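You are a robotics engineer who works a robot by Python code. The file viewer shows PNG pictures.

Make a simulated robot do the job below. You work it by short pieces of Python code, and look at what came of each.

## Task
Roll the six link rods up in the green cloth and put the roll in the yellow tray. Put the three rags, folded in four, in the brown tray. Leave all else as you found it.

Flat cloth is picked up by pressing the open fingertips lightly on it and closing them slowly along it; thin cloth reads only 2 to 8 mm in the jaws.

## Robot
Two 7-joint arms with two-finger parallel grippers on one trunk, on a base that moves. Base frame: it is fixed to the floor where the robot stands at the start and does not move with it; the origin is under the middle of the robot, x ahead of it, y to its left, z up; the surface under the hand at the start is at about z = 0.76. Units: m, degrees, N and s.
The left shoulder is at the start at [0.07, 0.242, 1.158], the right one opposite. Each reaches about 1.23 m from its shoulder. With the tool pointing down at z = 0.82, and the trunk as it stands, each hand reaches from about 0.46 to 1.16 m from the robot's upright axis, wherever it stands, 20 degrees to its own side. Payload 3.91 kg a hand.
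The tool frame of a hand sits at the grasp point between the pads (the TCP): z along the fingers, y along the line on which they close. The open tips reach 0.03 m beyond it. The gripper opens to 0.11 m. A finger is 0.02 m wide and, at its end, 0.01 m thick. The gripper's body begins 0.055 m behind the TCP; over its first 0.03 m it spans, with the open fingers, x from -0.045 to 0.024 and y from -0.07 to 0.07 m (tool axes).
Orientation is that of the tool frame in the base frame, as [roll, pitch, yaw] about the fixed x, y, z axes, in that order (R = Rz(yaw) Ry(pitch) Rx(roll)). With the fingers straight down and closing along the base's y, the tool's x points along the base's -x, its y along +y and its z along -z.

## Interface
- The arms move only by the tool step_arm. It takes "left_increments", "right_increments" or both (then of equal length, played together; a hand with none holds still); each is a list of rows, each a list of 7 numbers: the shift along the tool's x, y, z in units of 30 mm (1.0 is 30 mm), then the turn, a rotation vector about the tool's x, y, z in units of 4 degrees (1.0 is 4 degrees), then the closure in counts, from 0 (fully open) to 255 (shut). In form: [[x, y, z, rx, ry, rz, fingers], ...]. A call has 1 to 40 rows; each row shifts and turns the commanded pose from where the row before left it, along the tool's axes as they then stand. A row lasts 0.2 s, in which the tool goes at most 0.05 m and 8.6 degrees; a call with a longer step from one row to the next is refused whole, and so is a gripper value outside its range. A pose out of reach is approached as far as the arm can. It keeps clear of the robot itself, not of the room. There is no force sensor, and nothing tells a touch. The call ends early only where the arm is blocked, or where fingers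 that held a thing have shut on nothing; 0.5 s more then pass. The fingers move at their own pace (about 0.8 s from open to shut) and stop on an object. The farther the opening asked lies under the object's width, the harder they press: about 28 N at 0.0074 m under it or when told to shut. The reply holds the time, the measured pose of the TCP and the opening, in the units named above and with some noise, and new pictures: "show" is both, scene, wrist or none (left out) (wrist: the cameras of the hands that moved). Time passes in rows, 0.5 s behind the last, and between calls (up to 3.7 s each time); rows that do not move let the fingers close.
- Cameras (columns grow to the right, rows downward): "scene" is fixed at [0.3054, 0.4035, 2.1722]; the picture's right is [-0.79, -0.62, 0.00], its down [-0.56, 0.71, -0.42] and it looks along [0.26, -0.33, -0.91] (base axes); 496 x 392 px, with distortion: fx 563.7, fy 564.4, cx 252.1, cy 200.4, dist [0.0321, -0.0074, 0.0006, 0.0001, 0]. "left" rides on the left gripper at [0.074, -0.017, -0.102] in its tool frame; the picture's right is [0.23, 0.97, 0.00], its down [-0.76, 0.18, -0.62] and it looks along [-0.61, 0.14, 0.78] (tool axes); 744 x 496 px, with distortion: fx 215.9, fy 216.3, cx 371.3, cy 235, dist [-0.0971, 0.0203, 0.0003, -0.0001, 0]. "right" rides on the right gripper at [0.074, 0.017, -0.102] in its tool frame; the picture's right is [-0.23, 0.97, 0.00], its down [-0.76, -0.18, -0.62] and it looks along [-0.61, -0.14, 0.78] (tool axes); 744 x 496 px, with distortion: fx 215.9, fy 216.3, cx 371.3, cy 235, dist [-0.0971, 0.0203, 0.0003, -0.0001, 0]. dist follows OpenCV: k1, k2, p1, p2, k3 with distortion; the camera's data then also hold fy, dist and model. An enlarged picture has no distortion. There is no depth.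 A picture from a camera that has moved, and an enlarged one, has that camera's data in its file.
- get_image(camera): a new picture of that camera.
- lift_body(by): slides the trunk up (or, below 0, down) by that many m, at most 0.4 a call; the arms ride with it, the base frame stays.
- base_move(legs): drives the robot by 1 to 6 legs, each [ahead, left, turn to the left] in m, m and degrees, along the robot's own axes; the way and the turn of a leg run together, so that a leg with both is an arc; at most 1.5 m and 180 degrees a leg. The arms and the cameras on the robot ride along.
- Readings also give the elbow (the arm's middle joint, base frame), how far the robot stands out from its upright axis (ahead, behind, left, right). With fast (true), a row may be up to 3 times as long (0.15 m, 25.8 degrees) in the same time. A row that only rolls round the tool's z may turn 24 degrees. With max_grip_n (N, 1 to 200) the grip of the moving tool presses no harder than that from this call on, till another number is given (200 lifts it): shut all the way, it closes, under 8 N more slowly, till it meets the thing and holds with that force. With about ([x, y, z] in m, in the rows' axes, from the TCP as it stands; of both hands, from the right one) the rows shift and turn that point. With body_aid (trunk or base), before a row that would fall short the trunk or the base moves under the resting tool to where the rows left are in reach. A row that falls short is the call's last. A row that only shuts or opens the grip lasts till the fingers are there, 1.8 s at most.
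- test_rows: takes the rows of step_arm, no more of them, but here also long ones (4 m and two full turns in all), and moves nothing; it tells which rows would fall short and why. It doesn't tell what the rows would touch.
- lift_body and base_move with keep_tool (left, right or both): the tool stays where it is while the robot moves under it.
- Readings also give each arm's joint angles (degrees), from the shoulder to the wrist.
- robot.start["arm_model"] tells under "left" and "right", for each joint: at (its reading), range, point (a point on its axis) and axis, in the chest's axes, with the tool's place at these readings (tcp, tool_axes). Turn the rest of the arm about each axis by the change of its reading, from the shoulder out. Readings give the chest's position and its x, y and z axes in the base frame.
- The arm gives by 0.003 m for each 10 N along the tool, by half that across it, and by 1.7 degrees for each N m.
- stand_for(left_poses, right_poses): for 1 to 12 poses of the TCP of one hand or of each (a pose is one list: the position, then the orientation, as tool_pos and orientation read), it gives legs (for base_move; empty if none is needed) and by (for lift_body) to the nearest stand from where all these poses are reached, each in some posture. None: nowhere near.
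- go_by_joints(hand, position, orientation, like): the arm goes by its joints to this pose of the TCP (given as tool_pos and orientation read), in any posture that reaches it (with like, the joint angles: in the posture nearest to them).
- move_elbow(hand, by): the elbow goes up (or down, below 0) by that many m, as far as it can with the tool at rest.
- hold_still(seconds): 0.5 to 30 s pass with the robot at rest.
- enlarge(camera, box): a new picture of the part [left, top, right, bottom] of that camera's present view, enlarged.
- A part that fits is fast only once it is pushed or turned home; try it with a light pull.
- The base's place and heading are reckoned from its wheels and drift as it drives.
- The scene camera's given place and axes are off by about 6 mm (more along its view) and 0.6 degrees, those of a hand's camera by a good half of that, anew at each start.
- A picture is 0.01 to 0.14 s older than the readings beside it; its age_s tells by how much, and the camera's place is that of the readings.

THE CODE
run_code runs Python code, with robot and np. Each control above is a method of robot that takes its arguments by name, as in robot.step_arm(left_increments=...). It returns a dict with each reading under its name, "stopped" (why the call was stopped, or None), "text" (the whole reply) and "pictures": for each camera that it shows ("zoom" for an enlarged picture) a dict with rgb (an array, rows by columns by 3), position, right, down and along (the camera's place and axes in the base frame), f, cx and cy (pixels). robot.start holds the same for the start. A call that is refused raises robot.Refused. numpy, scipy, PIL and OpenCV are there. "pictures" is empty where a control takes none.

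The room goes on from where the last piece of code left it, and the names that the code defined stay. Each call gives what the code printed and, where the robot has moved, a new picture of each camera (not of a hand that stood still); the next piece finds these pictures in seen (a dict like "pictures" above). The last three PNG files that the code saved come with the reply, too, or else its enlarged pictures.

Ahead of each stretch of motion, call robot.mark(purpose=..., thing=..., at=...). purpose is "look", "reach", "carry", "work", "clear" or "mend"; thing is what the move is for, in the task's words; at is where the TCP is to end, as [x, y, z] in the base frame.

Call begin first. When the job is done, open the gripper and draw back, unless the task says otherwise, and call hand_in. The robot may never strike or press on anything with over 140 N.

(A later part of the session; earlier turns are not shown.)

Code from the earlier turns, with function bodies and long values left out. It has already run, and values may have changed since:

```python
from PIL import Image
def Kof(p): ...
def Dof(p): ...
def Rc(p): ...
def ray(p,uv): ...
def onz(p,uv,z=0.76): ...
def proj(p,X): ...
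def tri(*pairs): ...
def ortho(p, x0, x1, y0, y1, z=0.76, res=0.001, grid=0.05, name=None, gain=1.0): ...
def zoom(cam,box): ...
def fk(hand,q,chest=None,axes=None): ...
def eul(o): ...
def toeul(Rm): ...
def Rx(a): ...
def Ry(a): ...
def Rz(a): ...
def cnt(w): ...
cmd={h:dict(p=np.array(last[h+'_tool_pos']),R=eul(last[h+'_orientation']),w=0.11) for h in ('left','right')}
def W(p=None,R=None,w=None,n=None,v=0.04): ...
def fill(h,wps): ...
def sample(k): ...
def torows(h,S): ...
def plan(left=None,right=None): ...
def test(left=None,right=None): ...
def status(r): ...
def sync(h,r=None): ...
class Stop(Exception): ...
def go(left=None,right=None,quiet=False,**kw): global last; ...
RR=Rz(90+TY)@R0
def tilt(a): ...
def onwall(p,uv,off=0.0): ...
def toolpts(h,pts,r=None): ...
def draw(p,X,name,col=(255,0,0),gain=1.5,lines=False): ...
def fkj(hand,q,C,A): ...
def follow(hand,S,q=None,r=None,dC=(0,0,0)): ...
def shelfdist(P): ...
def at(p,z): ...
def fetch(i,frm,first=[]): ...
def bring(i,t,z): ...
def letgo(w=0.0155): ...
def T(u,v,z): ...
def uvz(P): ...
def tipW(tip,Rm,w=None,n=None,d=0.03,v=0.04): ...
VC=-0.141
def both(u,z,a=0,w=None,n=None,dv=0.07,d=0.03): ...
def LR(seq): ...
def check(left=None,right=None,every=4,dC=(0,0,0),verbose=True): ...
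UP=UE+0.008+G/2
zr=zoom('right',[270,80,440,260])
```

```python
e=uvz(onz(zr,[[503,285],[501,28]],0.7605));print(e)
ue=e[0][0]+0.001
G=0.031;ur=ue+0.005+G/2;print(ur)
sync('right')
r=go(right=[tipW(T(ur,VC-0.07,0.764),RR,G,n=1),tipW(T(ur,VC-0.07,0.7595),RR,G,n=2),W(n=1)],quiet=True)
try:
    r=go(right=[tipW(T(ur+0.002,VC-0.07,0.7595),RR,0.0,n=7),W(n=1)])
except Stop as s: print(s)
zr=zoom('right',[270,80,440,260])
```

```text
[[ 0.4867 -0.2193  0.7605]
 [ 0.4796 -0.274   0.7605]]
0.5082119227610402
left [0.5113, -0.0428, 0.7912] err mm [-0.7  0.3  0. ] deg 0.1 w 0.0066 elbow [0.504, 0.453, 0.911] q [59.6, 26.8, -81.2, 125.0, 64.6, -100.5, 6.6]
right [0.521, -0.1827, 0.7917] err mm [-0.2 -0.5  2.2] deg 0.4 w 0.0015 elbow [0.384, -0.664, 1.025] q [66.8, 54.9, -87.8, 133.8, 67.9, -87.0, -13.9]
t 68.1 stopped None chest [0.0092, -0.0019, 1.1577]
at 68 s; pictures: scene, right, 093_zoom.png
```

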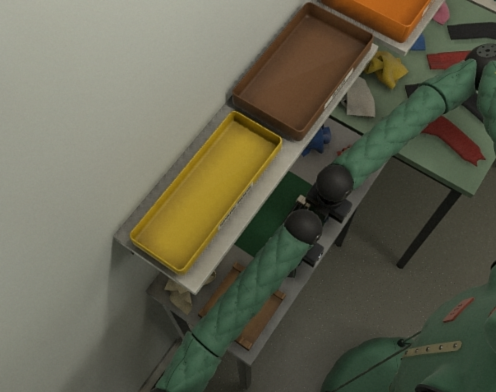

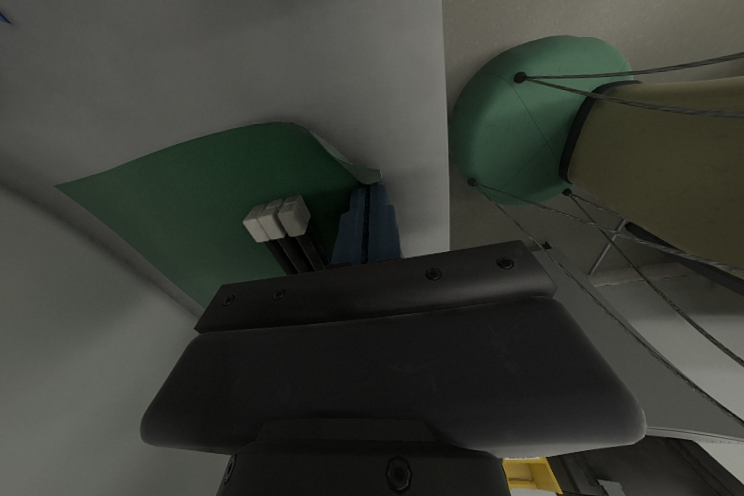

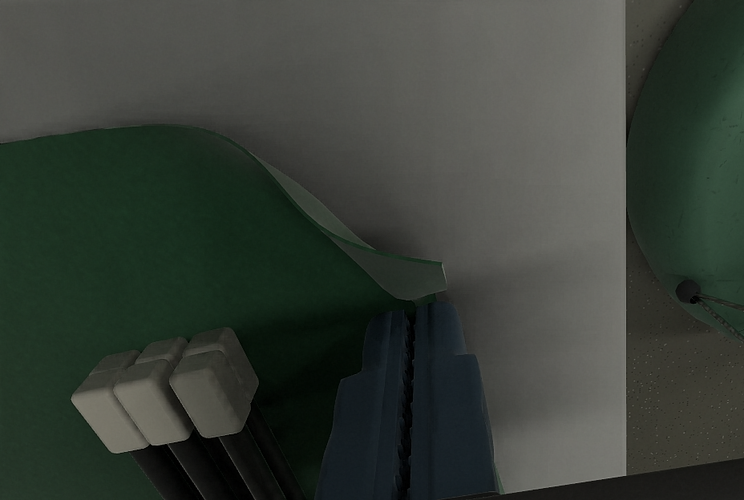

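```python
robot.mark(purpose='work',thing='green cloth',at=T(0.475,VC-0.07,0.81).tolist())
r=go(**LR([both(0.506,0.768,n=2),both(0.472,0.778,n=6)]))
zl=zoom('left',[250,60,550,290]);zr=zoom('right',[200,60,500,290])
```

```text
left [0.4745, -0.0446, 0.8081] err mm [-0.7 -0.1  0.1] deg 0.2 w 0.0065 elbow [0.517, 0.451, 0.932] q [62.8, 26.5, -84.4, 129.5, 66.1, -99.6, 12.9]
right [0.4825, -0.1845, 0.8077] err mm [-0.5 -0.2 -0.3] deg 0.4 w 0.0015 elbow [0.374, -0.672, 1.029] q [66.6, 56.4, -87.5, 138.9, 67.9, -88.6, -10.6]
t 70.0 stopped None chest [0.0091, -0.0022, 1.1573]
at 70 s; pictures: scene, right, left, 096_zoom.png, 097_zoom.png
```

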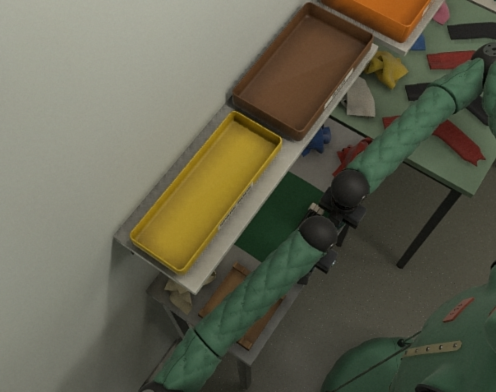

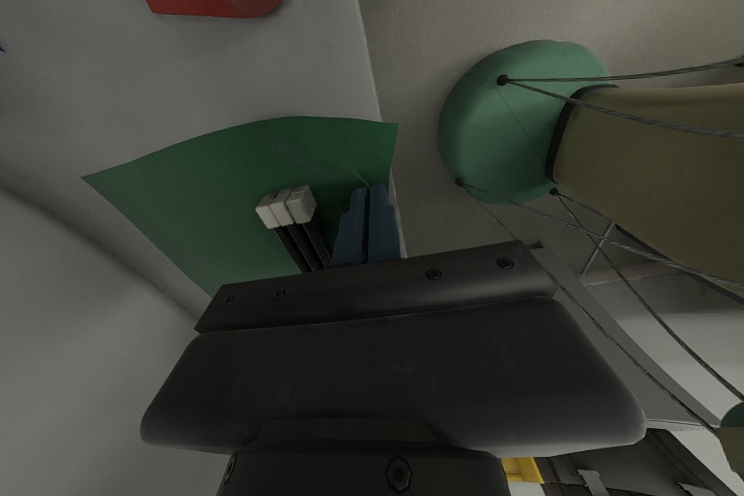

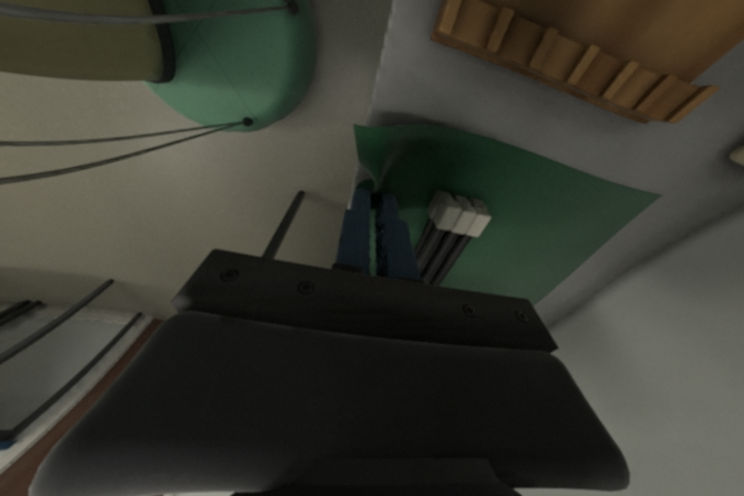

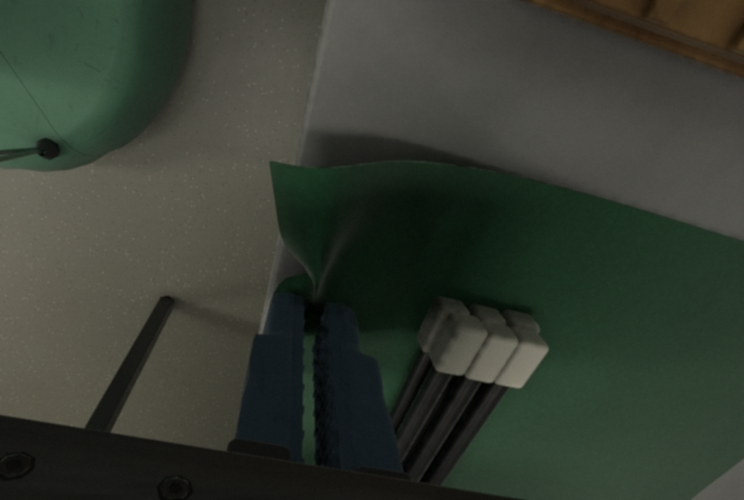

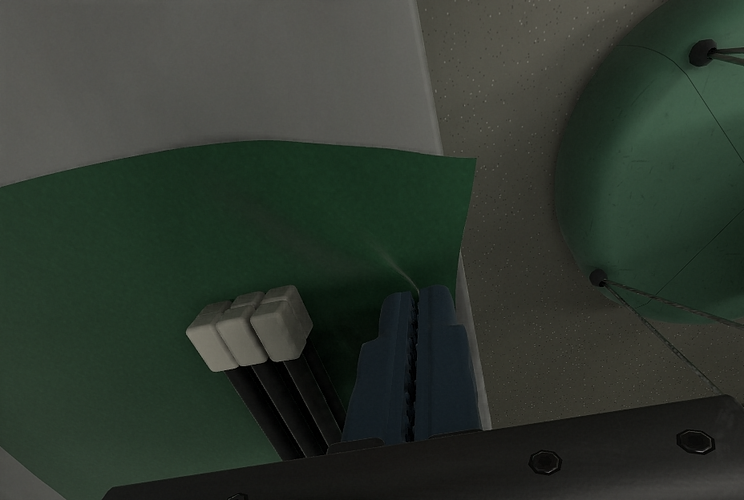

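```python
print('stack L',uvz(onz(zl,[[460,346],[494,355],[523,360]],0.785)),'R',uvz(onz(zr,[[208,345],[242,338],[276,331]],0.785)))
seq=[both(0.486,0.795,8,n=3),both(0.51,0.806,20,n=3),both(0.535,0.803,32,n=3),both(0.553,0.797,40,n=3)]
check(**LR(seq),verbose=False)
r=go(**LR(seq))
zl=zoom('left',[250,60,550,290]);zr=zoom('right',[200,60,500,290])
zs=zoom('scene',[235,160,355,290])
```

```text
stack L [[ 0.5261 -0.0663  0.785 ]
 [ 0.5397 -0.0671  0.785 ]
 [ 0.5511 -0.0667  0.785 ]] R [[ 0.5459 -0.2223  0.785 ]
 [ 0.5328 -0.2222  0.785 ]
 [ 0.5199 -0.2221  0.785 ]]
left rows 12 shelf 0.044@4 wall 0.035@11 table 0.057@11 maxerr 0.000
right rows 12 shelf 0.043@5 wall 0.035@11 table 0.057@11 maxerr 0.000
left [0.5747, -0.0385, 0.8199] err mm [-0.7  0.4 -0.1] deg 0.2 w 0.0015 elbow [0.523, 0.442, 0.939] q [63.3, 25.5, -77.8, 104.1, 105.9, -101.6, -5.8]
right [0.5832, -0.1792, 0.8204] err mm [ 0.  -0.5  0.4] deg 0.4 w 0.0015 elbow [0.45, -0.605, 1.023] q [69.9, 45.9, -85.4, 110.5, 108.2, -104.0, -25.4]
t 72.9 stopped None chest [0.0119, -0.0017, 1.1582]
at 73 s; pictures: scene, right, left, 100_zoom.png, 101_zoom.png, 102_zoom.png
```

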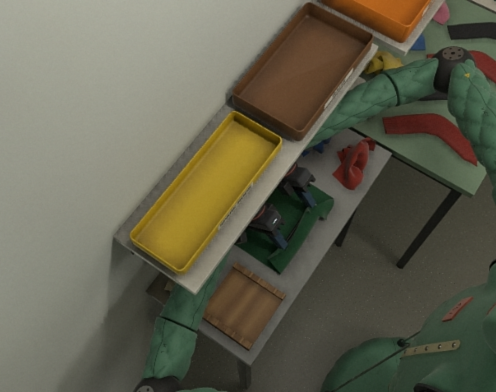

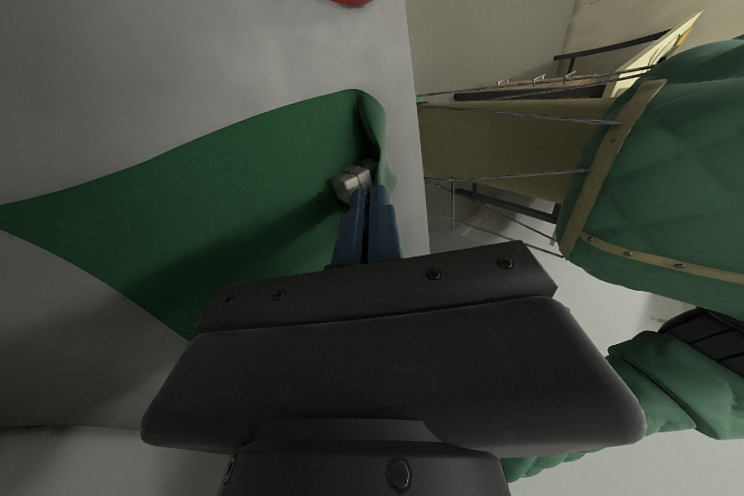

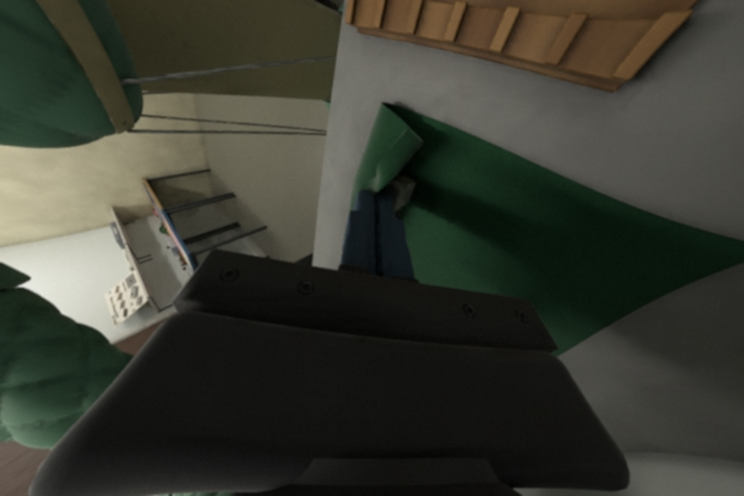

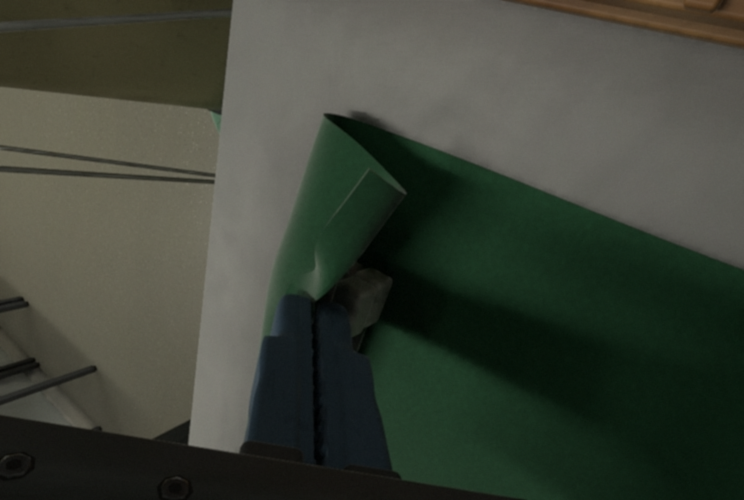

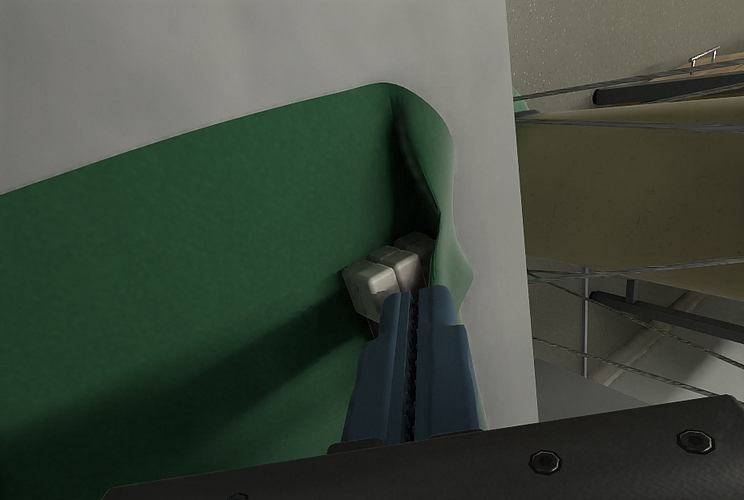

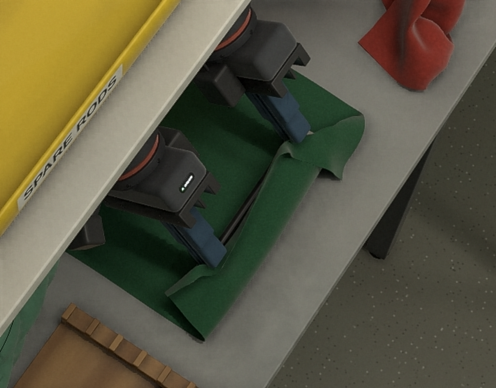

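```python
print('R',uvz(onz(zr,[[376,278],[400,262],[415,243]],0.785)))
print('R far corner', uvz(onz(seen['right'],[[1,205]],0.7605)))
print('fold R',uvz(onz(zr,[[385,83]],0.7605)),'fold L',uvz(onz(zl,[[327,115]],0.765)))
zr=zoom('right',[310,130,410,210]);zl=zoom('left',[340,130,440,230])
zs=zoom('scene',[262,188,342,278])
```

```text
R [[ 0.5568 -0.2277  0.785 ]
 [ 0.5456 -0.2286  0.785 ]
 [ 0.5374 -0.2323  0.785 ]]
R far corner [[ 0.6967 -0.2809  0.7605]]
fold R [[ 0.5171 -0.2789  0.7605]] fold L [[ 0.5177 -0.0148  0.765 ]]
at 73 s; pictures: 104_zoom.png, 105_zoom.png, 106_zoom.png
```

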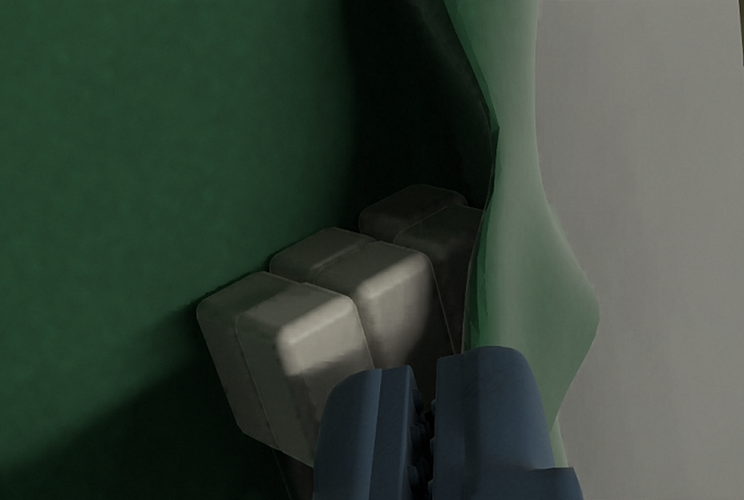

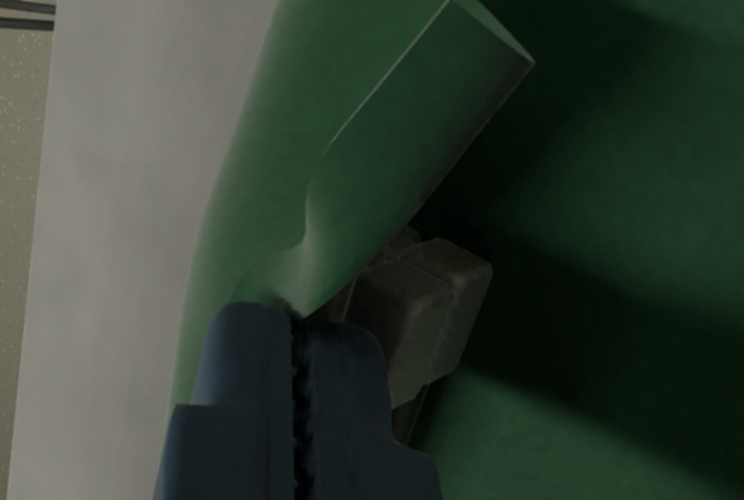

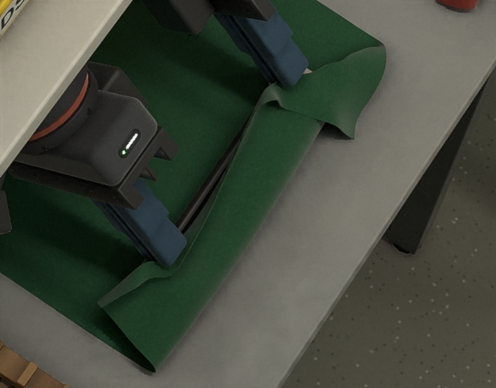

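```python
robot.mark(purpose='work',thing='green cloth',at=T(0.55,VC-0.07,0.85).tolist())
sync('right')
r=go(right=[both(0.556,0.802,40,w=0.03,n=3)[1],both(0.565,0.815,30,w=0.05,n=3)[1],both(0.55,0.822,10,w=0.075,n=4)[1]])
zr=zoom('right',[220,60,500,280])
zs=zoom('scene',[252,178,352,288])
```

```text
left [0.5746, -0.0384, 0.8197] err mm [-0.8  0.5 -0.3] deg 0.2 w 0.0015 elbow [0.523, 0.442, 0.939] q [63.3, 25.5, -77.8, 104.1, 105.9, -101.7, -5.8]
right [0.5662, -0.1792, 0.8514] err mm [ 0.1  0.5 -0.1] deg 0.2 w 0.0753 elbow [0.416, -0.646, 1.053] q [72.5, 52.0, -84.0, 126.5, 85.7, -93.1, -19.2]
t 75.8 stopped None chest [0.011, -0.002, 1.1578]
at 76 s; pictures: scene, right, 108_zoom.png, 109_zoom.png
```

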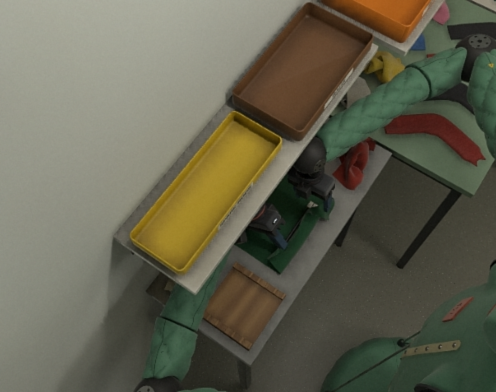

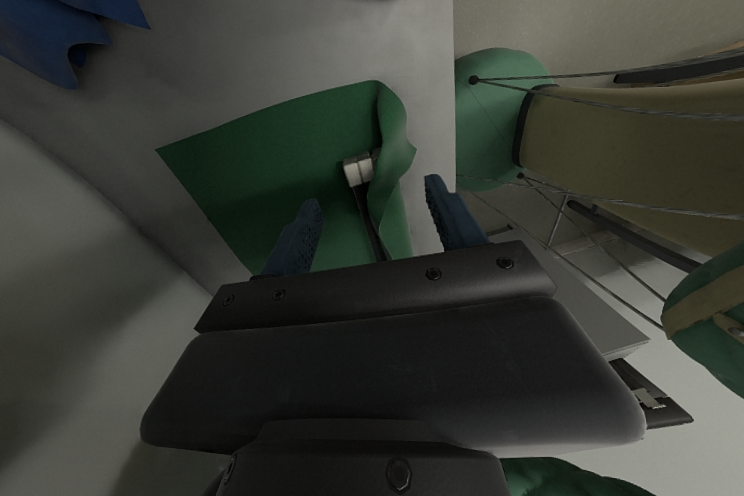

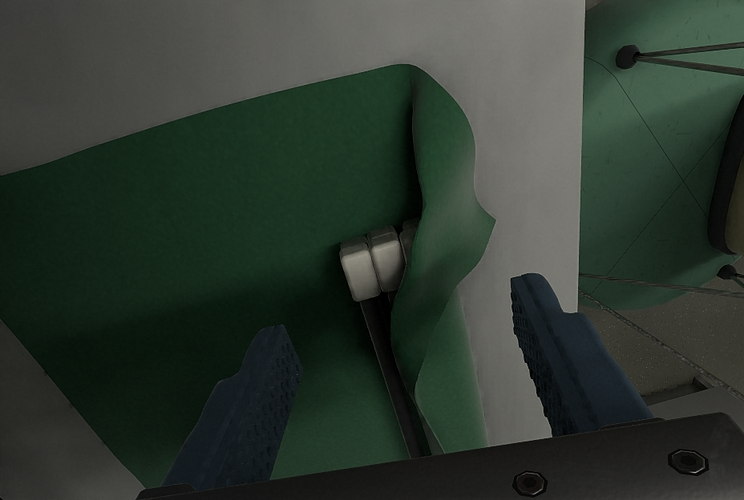

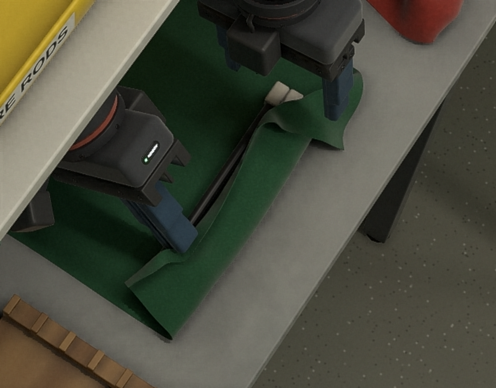

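```python
X,e=tri((zr,[495,220]),(zs,[343,149]));print(uvz(X),e)
print('blocks',uvz(onz(zr,[[360,272],[389,264]],0.785)),uvz(onz(zs,[[275,97]],0.785)))
zr2=zoom('right',[340,70,450,260]);zs2=zoom('scene',[295,190,345,240])
```

```text
[ 0.4933 -0.2159  0.7594] [0.0006, 0.0006]
blocks [[ 0.5562 -0.2207  0.785 ]
 [ 0.5445 -0.2205  0.785 ]] [[ 0.556  -0.2116  0.785 ]]
at 76 s; pictures: 111_zoom.png, 112_zoom.png
```

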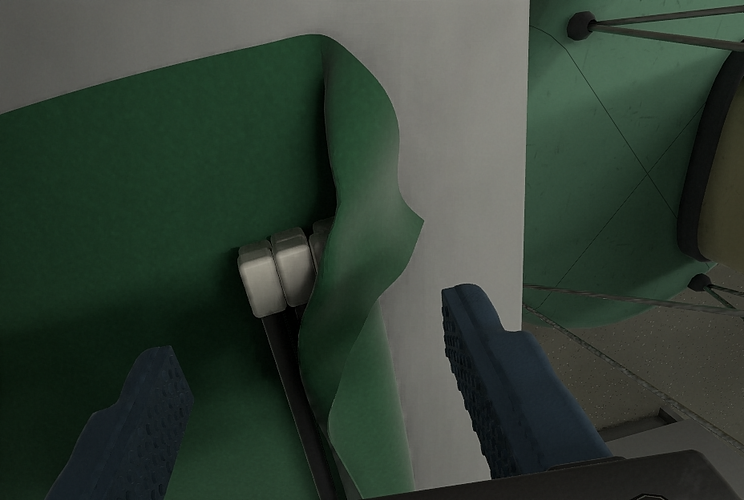

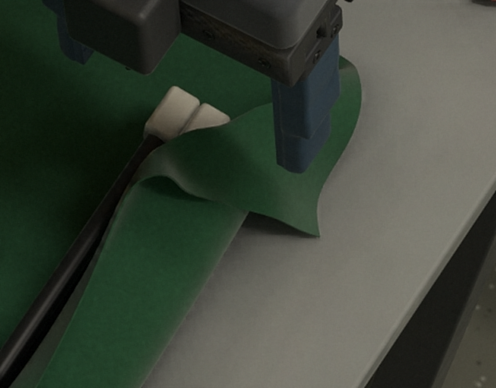

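```python
robot.mark(purpose='work',thing='green cloth',at=T(0.545,VC+0.07,0.84).tolist())
sync('left')
r=go(left=[both(0.556,0.802,40,w=0.03,n=3)[0],both(0.565,0.815,30,w=0.05,n=3)[0],both(0.548,0.815,10,w=0.075,n=4)[0]])
zl=zoom('left',[250,60,530,280])
zs=zoom('scene',[252,178,352,288])
```

```text
left [0.5565, -0.0407, 0.8447] err mm [ 0.2 -0.7  0.2] deg 0.2 w 0.0746 elbow [0.538, 0.46, 0.992] q [69.9, 27.5, -82.8, 118.8, 82.9, -95.9, 3.5]
right [0.5659, -0.1795, 0.8516] err mm [-0.2  0.2  0.1] deg 0.2 w 0.0753 elbow [0.416, -0.646, 1.053] q [72.4, 52.0, -84.0, 126.4, 85.8, -93.1, -19.2]
t 78.3 stopped None chest [0.0104, -0.0021, 1.158]
at 78 s; pictures: scene, left, 114_zoom.png, 115_zoom.png
```

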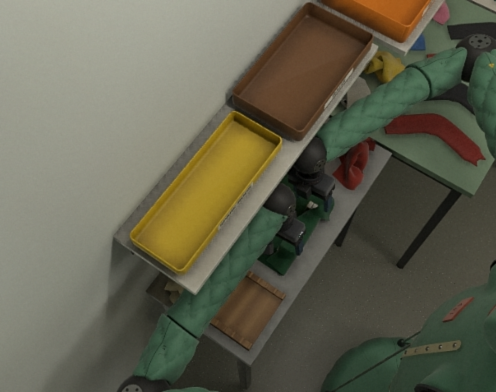

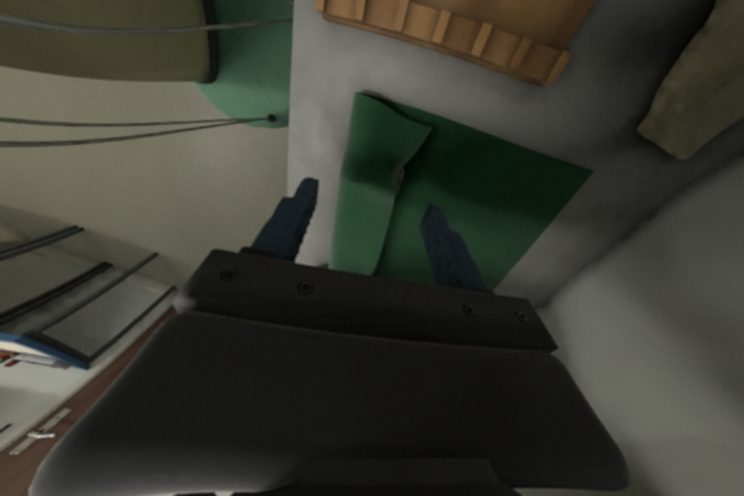

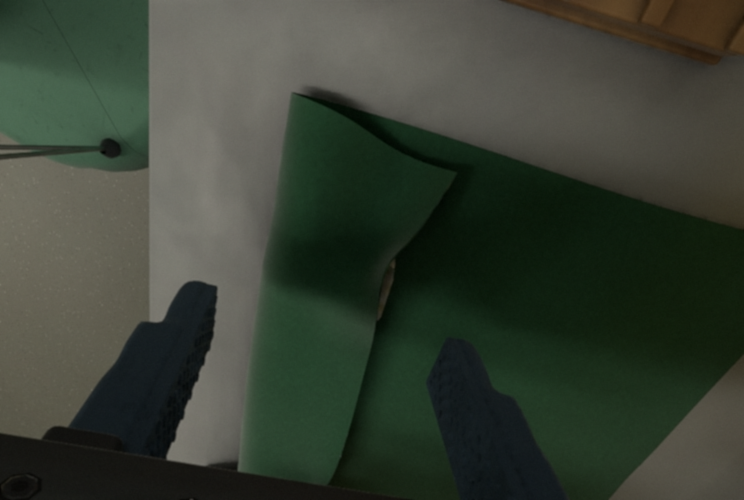

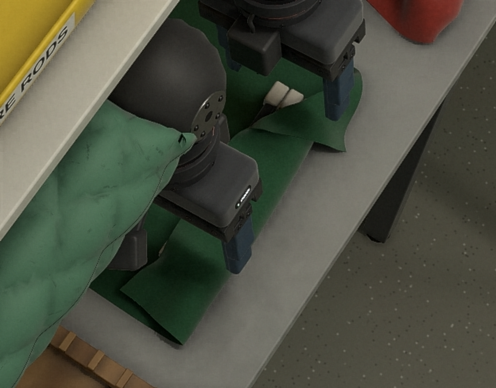

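```python
print('left corner',uvz(onz(zl,[[457,172]],0.765)),'left blocks edge',uvz(onz(zl,[[388,290]],0.783)))
robot.mark(purpose='mend',thing='green cloth',at=T(0.496,-0.22,0.791).tolist())
sync('right')
Rt=tilt(-5)@RR
r=go(right=[tipW(T(0.50,-0.22,0.80),Rt,0.027,n=4),tipW(T(0.4945,-0.22,0.766),Rt,0.027,n=3),tipW(T(0.4945,-0.22,0.762),Rt,0.027,n=1)],quiet=True)
zr=zoom('right',[280,90,450,260])
try:
    r=go(right=[tipW(T(0.499,-0.22,0.760),RR,0.0,n=6),W(n=1)])
except Stop as s: print(s)
zr=zoom('right',[280,90,450,260])
```

```text
left corner [[ 0.5759 -0.0224  0.765 ]] left blocks edge [[ 0.5649 -0.0648  0.783 ]]
left [0.5566, -0.0405, 0.8446] err mm [ 0.3 -0.5  0.1] deg 0.3 w 0.0746 elbow [0.539, 0.46, 0.996] q [70.5, 27.6, -83.3, 118.7, 83.4, -95.4, 3.4]
right [0.5104, -0.1917, 0.7918] err mm [-0.1  0.1  1.8] deg 0.4 w 0.0 elbow [0.375, -0.672, 1.031] q [67.3, 56.3, -88.8, 135.2, 67.8, -86.7, -14.0]
t 81.7 stopped None chest [0.0097, -0.002, 1.157]
at 82 s; pictures: scene, right, 118_zoom.png, 120_zoom.png
```

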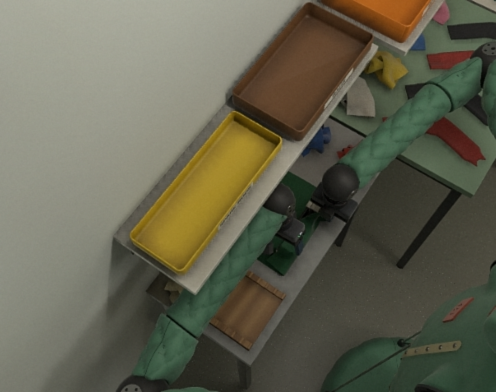

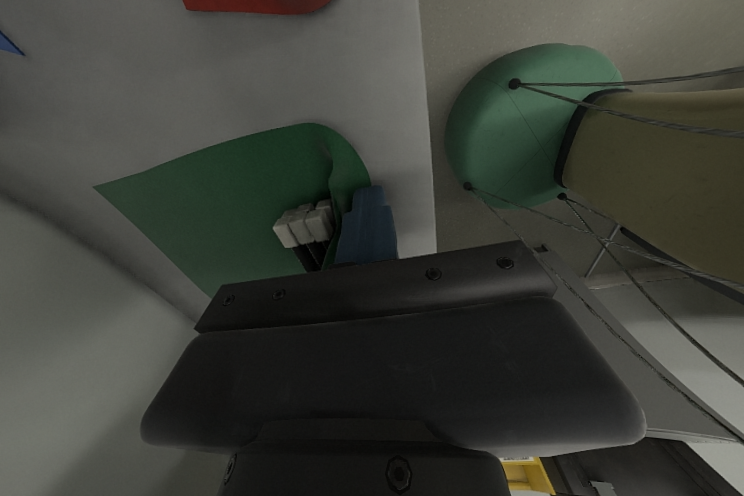

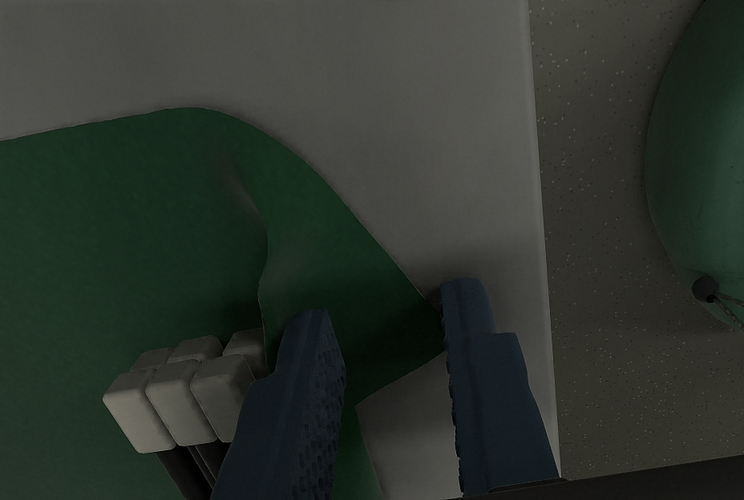

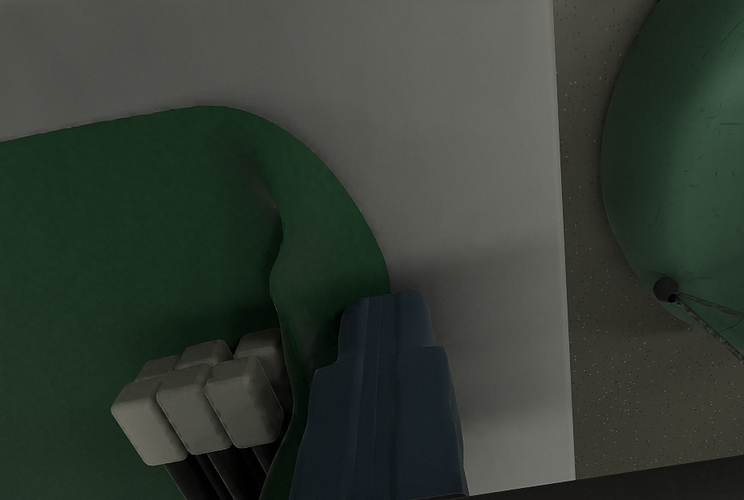

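```python
r=go(right=[tipW(T(0.499,-0.223,0.778),RR,0.0,n=3)])
zr=zoom('right',[280,90,450,260])
```

```text
left [0.5566, -0.0404, 0.8448] err mm [ 0.3 -0.4  0.3] deg 0.3 w 0.0746 elbow [0.539, 0.46, 0.996] q [70.5, 27.6, -83.3, 118.7, 83.4, -95.4, 3.5]
right [0.5101, -0.1956, 0.8082] err mm [-0.6 -0.8  0.2] deg 0.3 w 0.0 elbow [0.373, -0.676, 1.039] q [68.3, 57.0, -87.8, 136.0, 69.5, -87.5, -14.2]
t 82.7 stopped None chest [0.01, -0.0021, 1.157]
at 83 s; pictures: scene, right, 123_zoom.png
```

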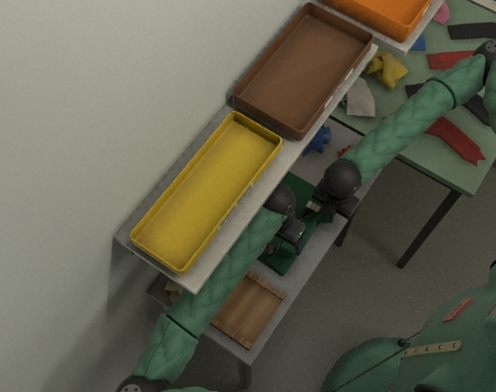

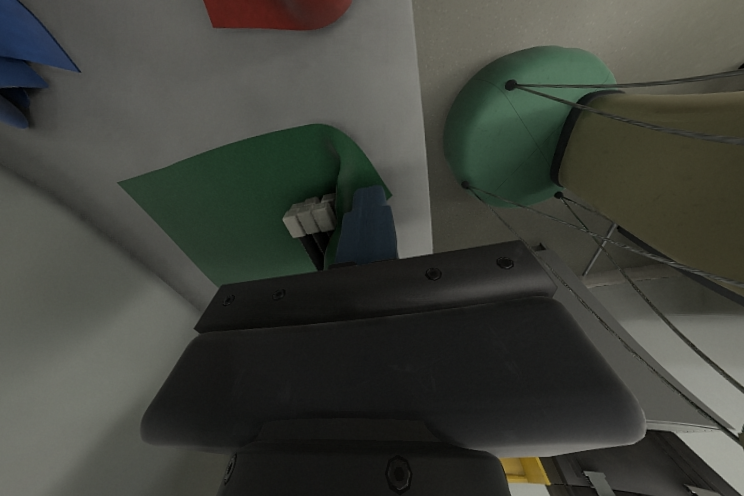

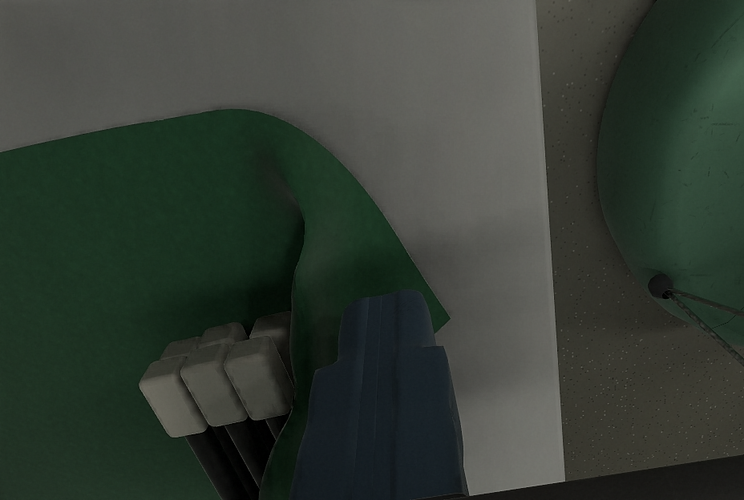

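```python
E=uvz(onz(zr,[[451,319],[410,262],[370,195],[320,140],[260,112]],0.762));print(E)
c0=E[0][:2];d=E[2][:2]-E[0][:2];d/=np.linalg.norm(d);nrm=np.array([-d[1],d[0]])
yaw=np.degrees(np.arctan2(d[1],d[0]));G=0.036
c=c0+d*(0.010+G/2)+nrm*0.008;print(yaw,c)
Rp=Rz(yaw)@RR
sync('right')
wp=[tipW(T(c[0]-0.003,c[1],0.785),Rz(yaw*0.8)@RR,G,n=6),tipW(T(c[0],c[1],0.766),Rp,G,n=2),tipW(T(c[0],c[1],0.7595),Rp,G,n=2)]
check(right=wp,verbose=False)
r=go(right=wp)
zr=zoom('right',[280,90,450,260])
```

```text
[[ 0.4828 -0.2167  0.762 ]
 [ 0.4904 -0.2354  0.762 ]
 [ 0.4964 -0.2542  0.762 ]
 [ 0.5046 -0.2687  0.762 ]
 [ 0.516  -0.2773  0.762 ]]
-69.96417023374298 [ 0.4999 -0.2403]
right rows 11 shelf 0.080@6 wall 0.196@3 table 0.085@10 maxerr 0.000
left [0.5563, -0.0404, 0.845] err mm [-0.  -0.4  0.5] deg 0.2 w 0.0746 elbow [0.539, 0.46, 0.996] q [70.4, 27.6, -83.3, 118.7, 83.4, -95.4, 3.4]
right [0.5125, -0.2109, 0.7919] err mm [0.  1.1 2.4] deg 0.4 w 0.036 elbow [0.349, -0.684, 1.012] q [61.3, 58.4, -82.0, 135.0, 67.2, -88.9, 52.9]
t 85.2 stopped None chest [0.0093, -0.0021, 1.1577]
at 85 s; pictures: scene, right, 126_zoom.png
```

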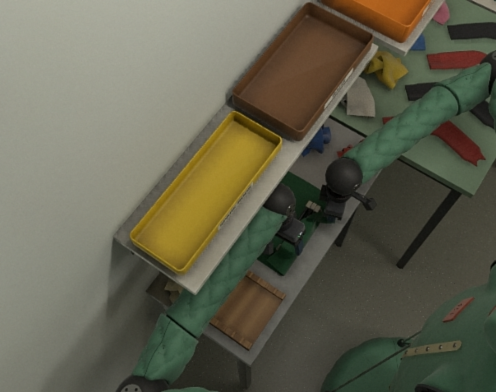

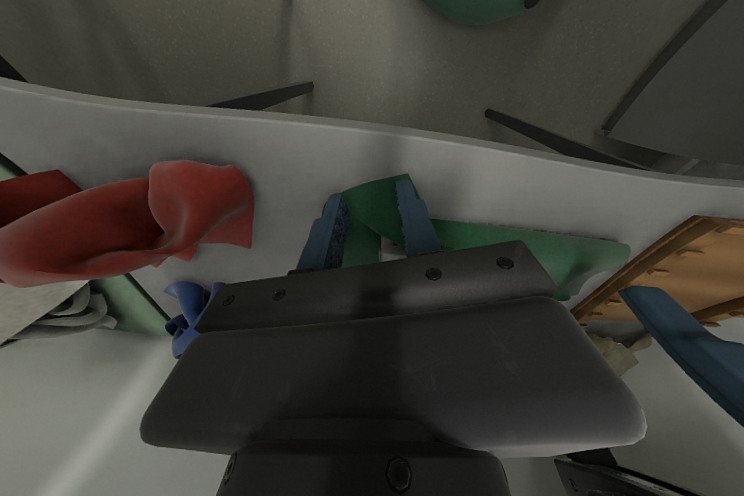

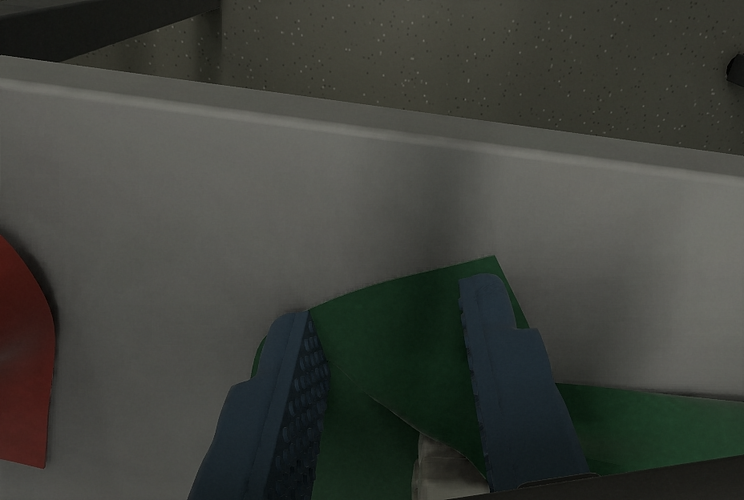

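```python
try:
    r=go(right=[tipW(T(c[0]+d[0]*0.008,c[1]+d[1]*0.008,0.7595),Rp,0.0,n=8),W(n=1)])
except Stop as s: print(s);cmd['right']['w']=0
zr=zoom('right',[280,90,450,260])
```

```text
left [0.5566, -0.0405, 0.8448] err mm [ 0.3 -0.5  0.3] deg 0.3 w 0.0746 elbow [0.539, 0.46, 0.996] q [70.4, 27.6, -83.3, 118.6, 83.4, -95.3, 3.4]
right [0.5155, -0.2185, 0.7919] err mm [-0.2  0.8  2.4] deg 0.2 w 0.0017 elbow [0.344, -0.689, 1.018] q [62.0, 59.3, -82.5, 134.6, 67.9, -88.0, 51.7]
t 88.1 stopped None chest [0.0094, -0.0021, 1.158]
at 88 s; pictures: scene, right, 129_zoom.png
```

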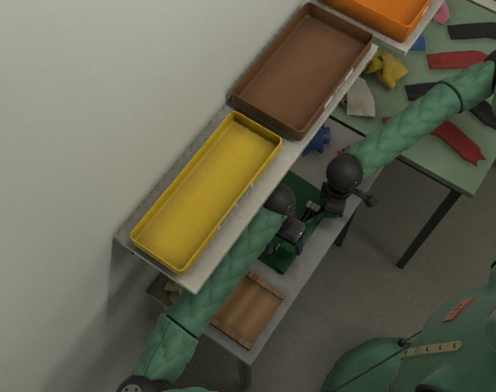

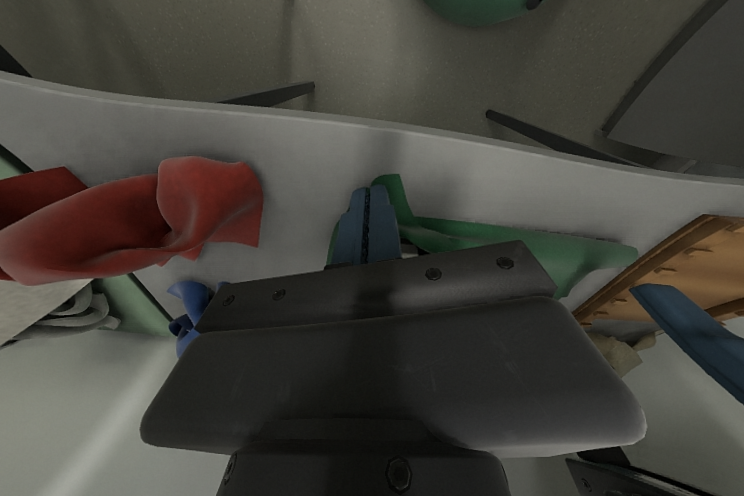

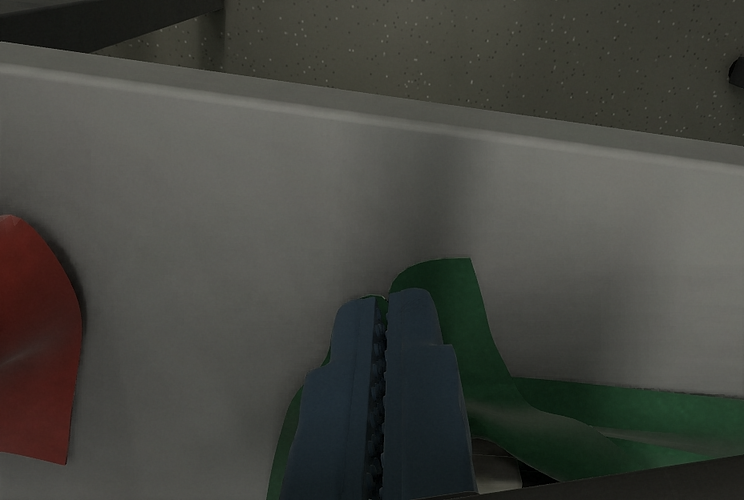

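```python
wp=[tipW(T(0.505,-0.255,0.785),Rz(yaw*0.7)@RR,0,n=4),tipW(T(0.525,-0.266,0.797),tilt(12)@Rz(yaw*0.3)@RR,0,n=5),tipW(T(0.548,-0.27,0.79),tilt(32)@RR,0,n=5),tipW(T(0.562,-0.27,0.78),tilt(40)@RR,0,n=2)]
check(right=wp,verbose=False)
r=go(right=wp)
zr=zoom('right',[250,90,480,280]);zs=zoom('scene',[252,178,352,288])
```

```text
right rows 16 shelf 0.046@8 wall 0.026@15 table 0.040@15 maxerr 0.000
left [0.557, -0.0405, 0.8445] err mm [ 0.7 -0.5 -0. ] deg 0.3 w 0.0746 elbow [0.539, 0.46, 0.997] q [70.5, 27.6, -83.3, 118.8, 83.3, -95.4, 3.6]
right [0.5958, -0.2365, 0.8025] err mm [ 0.4  0.6 -0.5] deg 0.4 w 0.0017 elbow [0.424, -0.633, 1.03] q [69.7, 49.9, -86.6, 108.2, 106.9, -105.0, -31.7]
t 91.7 stopped None chest [0.0115, -0.0019, 1.1578]
at 92 s; pictures: scene, right, 132_zoom.png, 133_zoom.png
```

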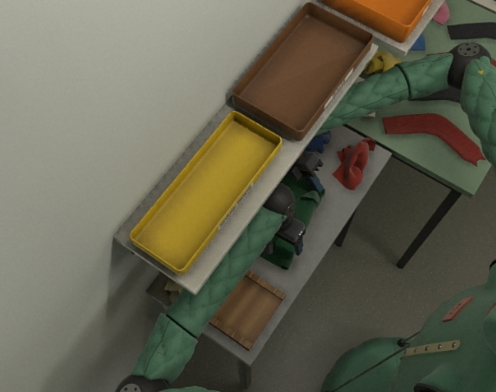

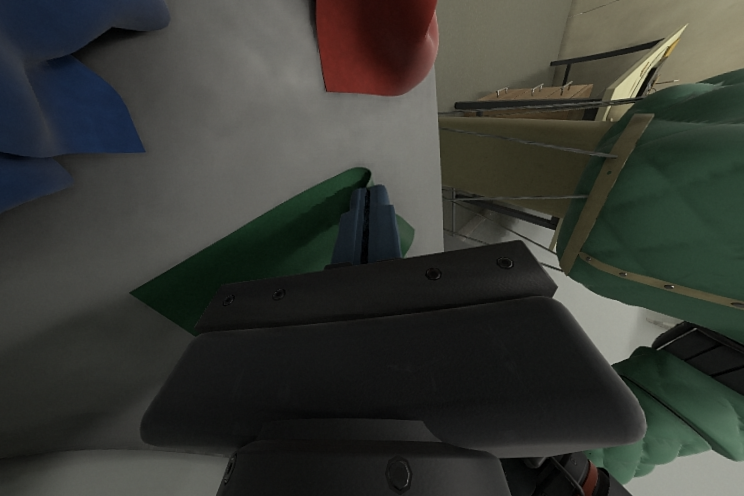

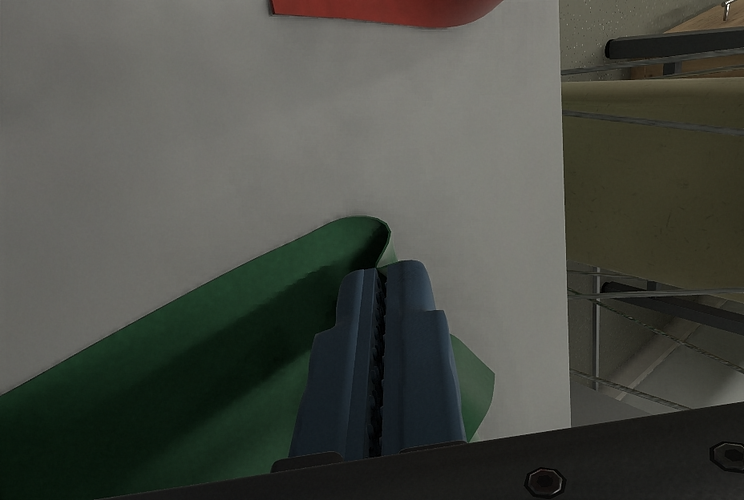

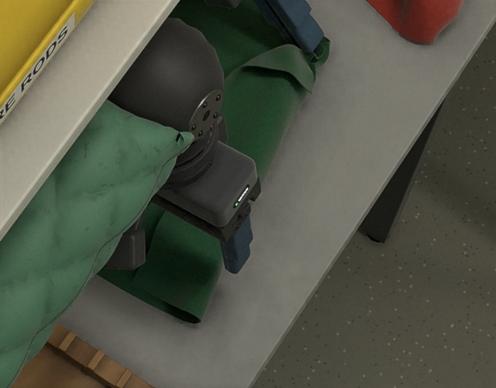

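```python
robot.mark(purpose='work',thing='green cloth',at=T(0.55,VC-0.07,0.845).tolist())
wp=[tipW(T(0.565,-0.27,0.784),tilt(40)@RR,0.03,n=3),tipW(T(0.578,-0.268,0.805),tilt(28)@RR,0.045,n=3),tipW(T(0.555,VC-0.075,0.82),tilt(5)@RR,0.075,n=5)]
r=go(right=wp)
PL=robot.get_image(camera='left')['pictures']['left'];PR=robot.get_image(camera='right')['pictures']['right']
zl=zoom('left',[280,60,620,300]);zr=zoom('right',[130,50,470,290]);zs=zoom('scene',[242,168,352,288])
```

```text
left [0.5569, -0.0406, 0.8445] err mm [ 0.6 -0.6 -0. ] deg 0.3 w 0.0746 elbow [0.539, 0.46, 0.997] q [70.4, 27.6, -83.4, 118.7, 83.3, -95.3, 3.5]
right [0.5697, -0.1843, 0.8496] err mm [ 0.9  0.2 -0.3] deg 0.2 w 0.0755 elbow [0.409, -0.653, 1.056] q [72.4, 53.1, -84.4, 128.1, 80.7, -91.4, -18.4]
t 94.9 stopped None chest [0.0107, -0.002, 1.1586]
at 95 s; pictures: scene, right, 138_zoom.png, 139_zoom.png, 140_zoom.png
```

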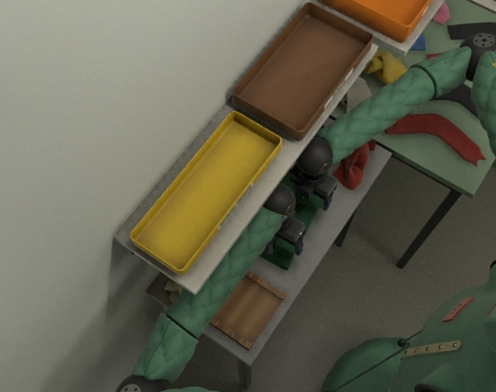

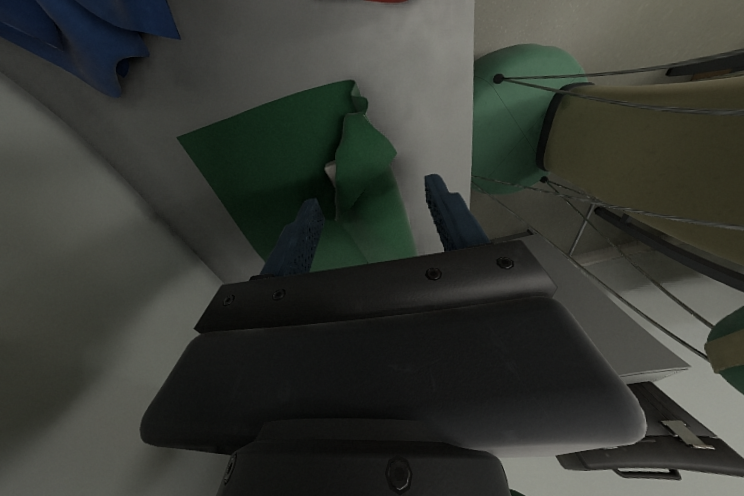

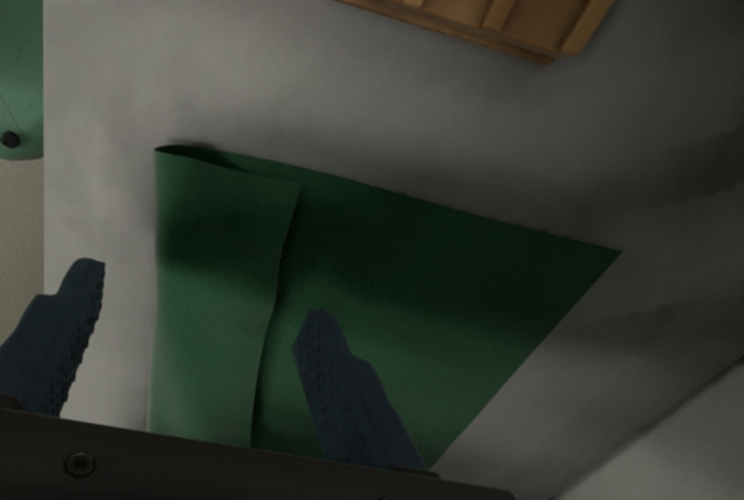

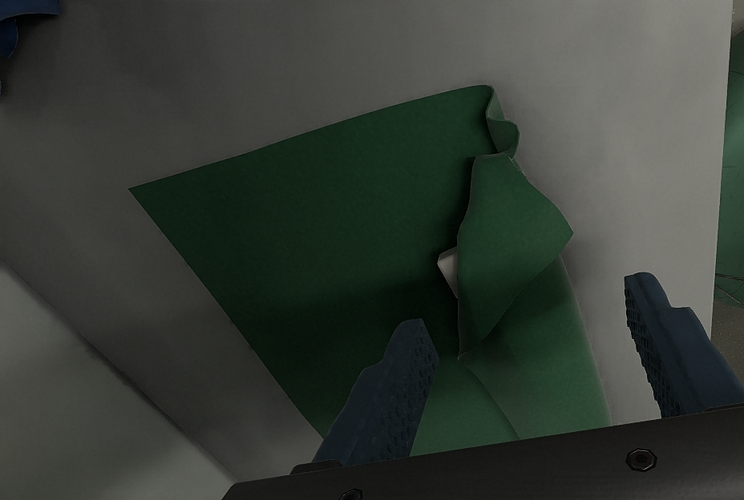

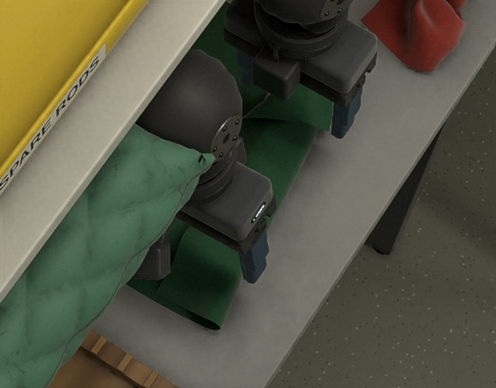

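```python
print('far corners',uvz(onz(zl,[[622,251]],0.7605)),uvz(onz(zr,[[128,189]],0.7605)))
print('left edge',uvz(onz(zl,[[300,173],[450,210]],0.7605)),'right edge',uvz(onz(zr,[[480,86],[300,138]],0.7605)))
print('rear silhouette L',uvz(onz(zl,[[156,150],[155,280],[149,420]],0.77)),uvz(onz(zl,[[155,280],[149,420]],0.785)))
print('rear silhouette R',uvz(onz(zr,[[562,262],[590,350],[610,420]],0.77)),uvz(onz(zr,[[562,262],[590,350],[610,420]],0.785)))
print('flap edge L',uvz(onz(zl,[[278,290],[262,370],[252,440]],0.785)))
print('block R',uvz(onz(zr,[[439,262],[458,298]],0.785)),'flap edge R',uvz(onz(zr,[[461,358],[520,438]],0.785)))
a=ortho(PL,0.44,0.8,-0.14,0.08,z=0.775,res=0.0005,gain=1.8);b=ortho(PR,0.44,0.8,-0.34,-0.1,z=0.775,res=0.0005,gain=1.6)
Image.fromarray(np.hstack([a,b])).save('a.png')
```

```text
far corners [[ 0.7068 -0.0228  0.7605]] [[ 0.7008 -0.2902  0.7605]]
left edge [[ 0.5709 -0.0293  0.7605]
 [ 0.6351 -0.0265  0.7605]] right edge [[ 0.5503 -0.2891  0.7605]
 [ 0.6247 -0.2898  0.7605]]
rear silhouette L [[ 0.511  -0.0348  0.77  ]
 [ 0.5198 -0.0919  0.77  ]
 [ 0.5316 -0.1892  0.77  ]] [[ 0.5228 -0.0841  0.785 ]
 [ 0.5336 -0.1733  0.785 ]]
rear silhouette R [[ 0.5325 -0.2164  0.77  ]
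 [ 0.5261 -0.1635  0.77  ]
 [ 0.5207 -0.1074  0.77  ]] [[ 0.5339 -0.2225  0.785 ]
 [ 0.528  -0.1739  0.785 ]
 [ 0.523  -0.1223  0.785 ]]
flap edge L [[ 0.5769 -0.0716  0.785 ]
 [ 0.584  -0.1151  0.785 ]
 [ 0.5944 -0.1647  0.785 ]]
block R [[ 0.5847 -0.2363  0.785 ]
 [ 0.5825 -0.2186  0.785 ]] flap edge R [[ 0.5916 -0.1878  0.785 ]
 [ 0.5768 -0.1246  0.785 ]]
at 95 s; pictures: a.png
```

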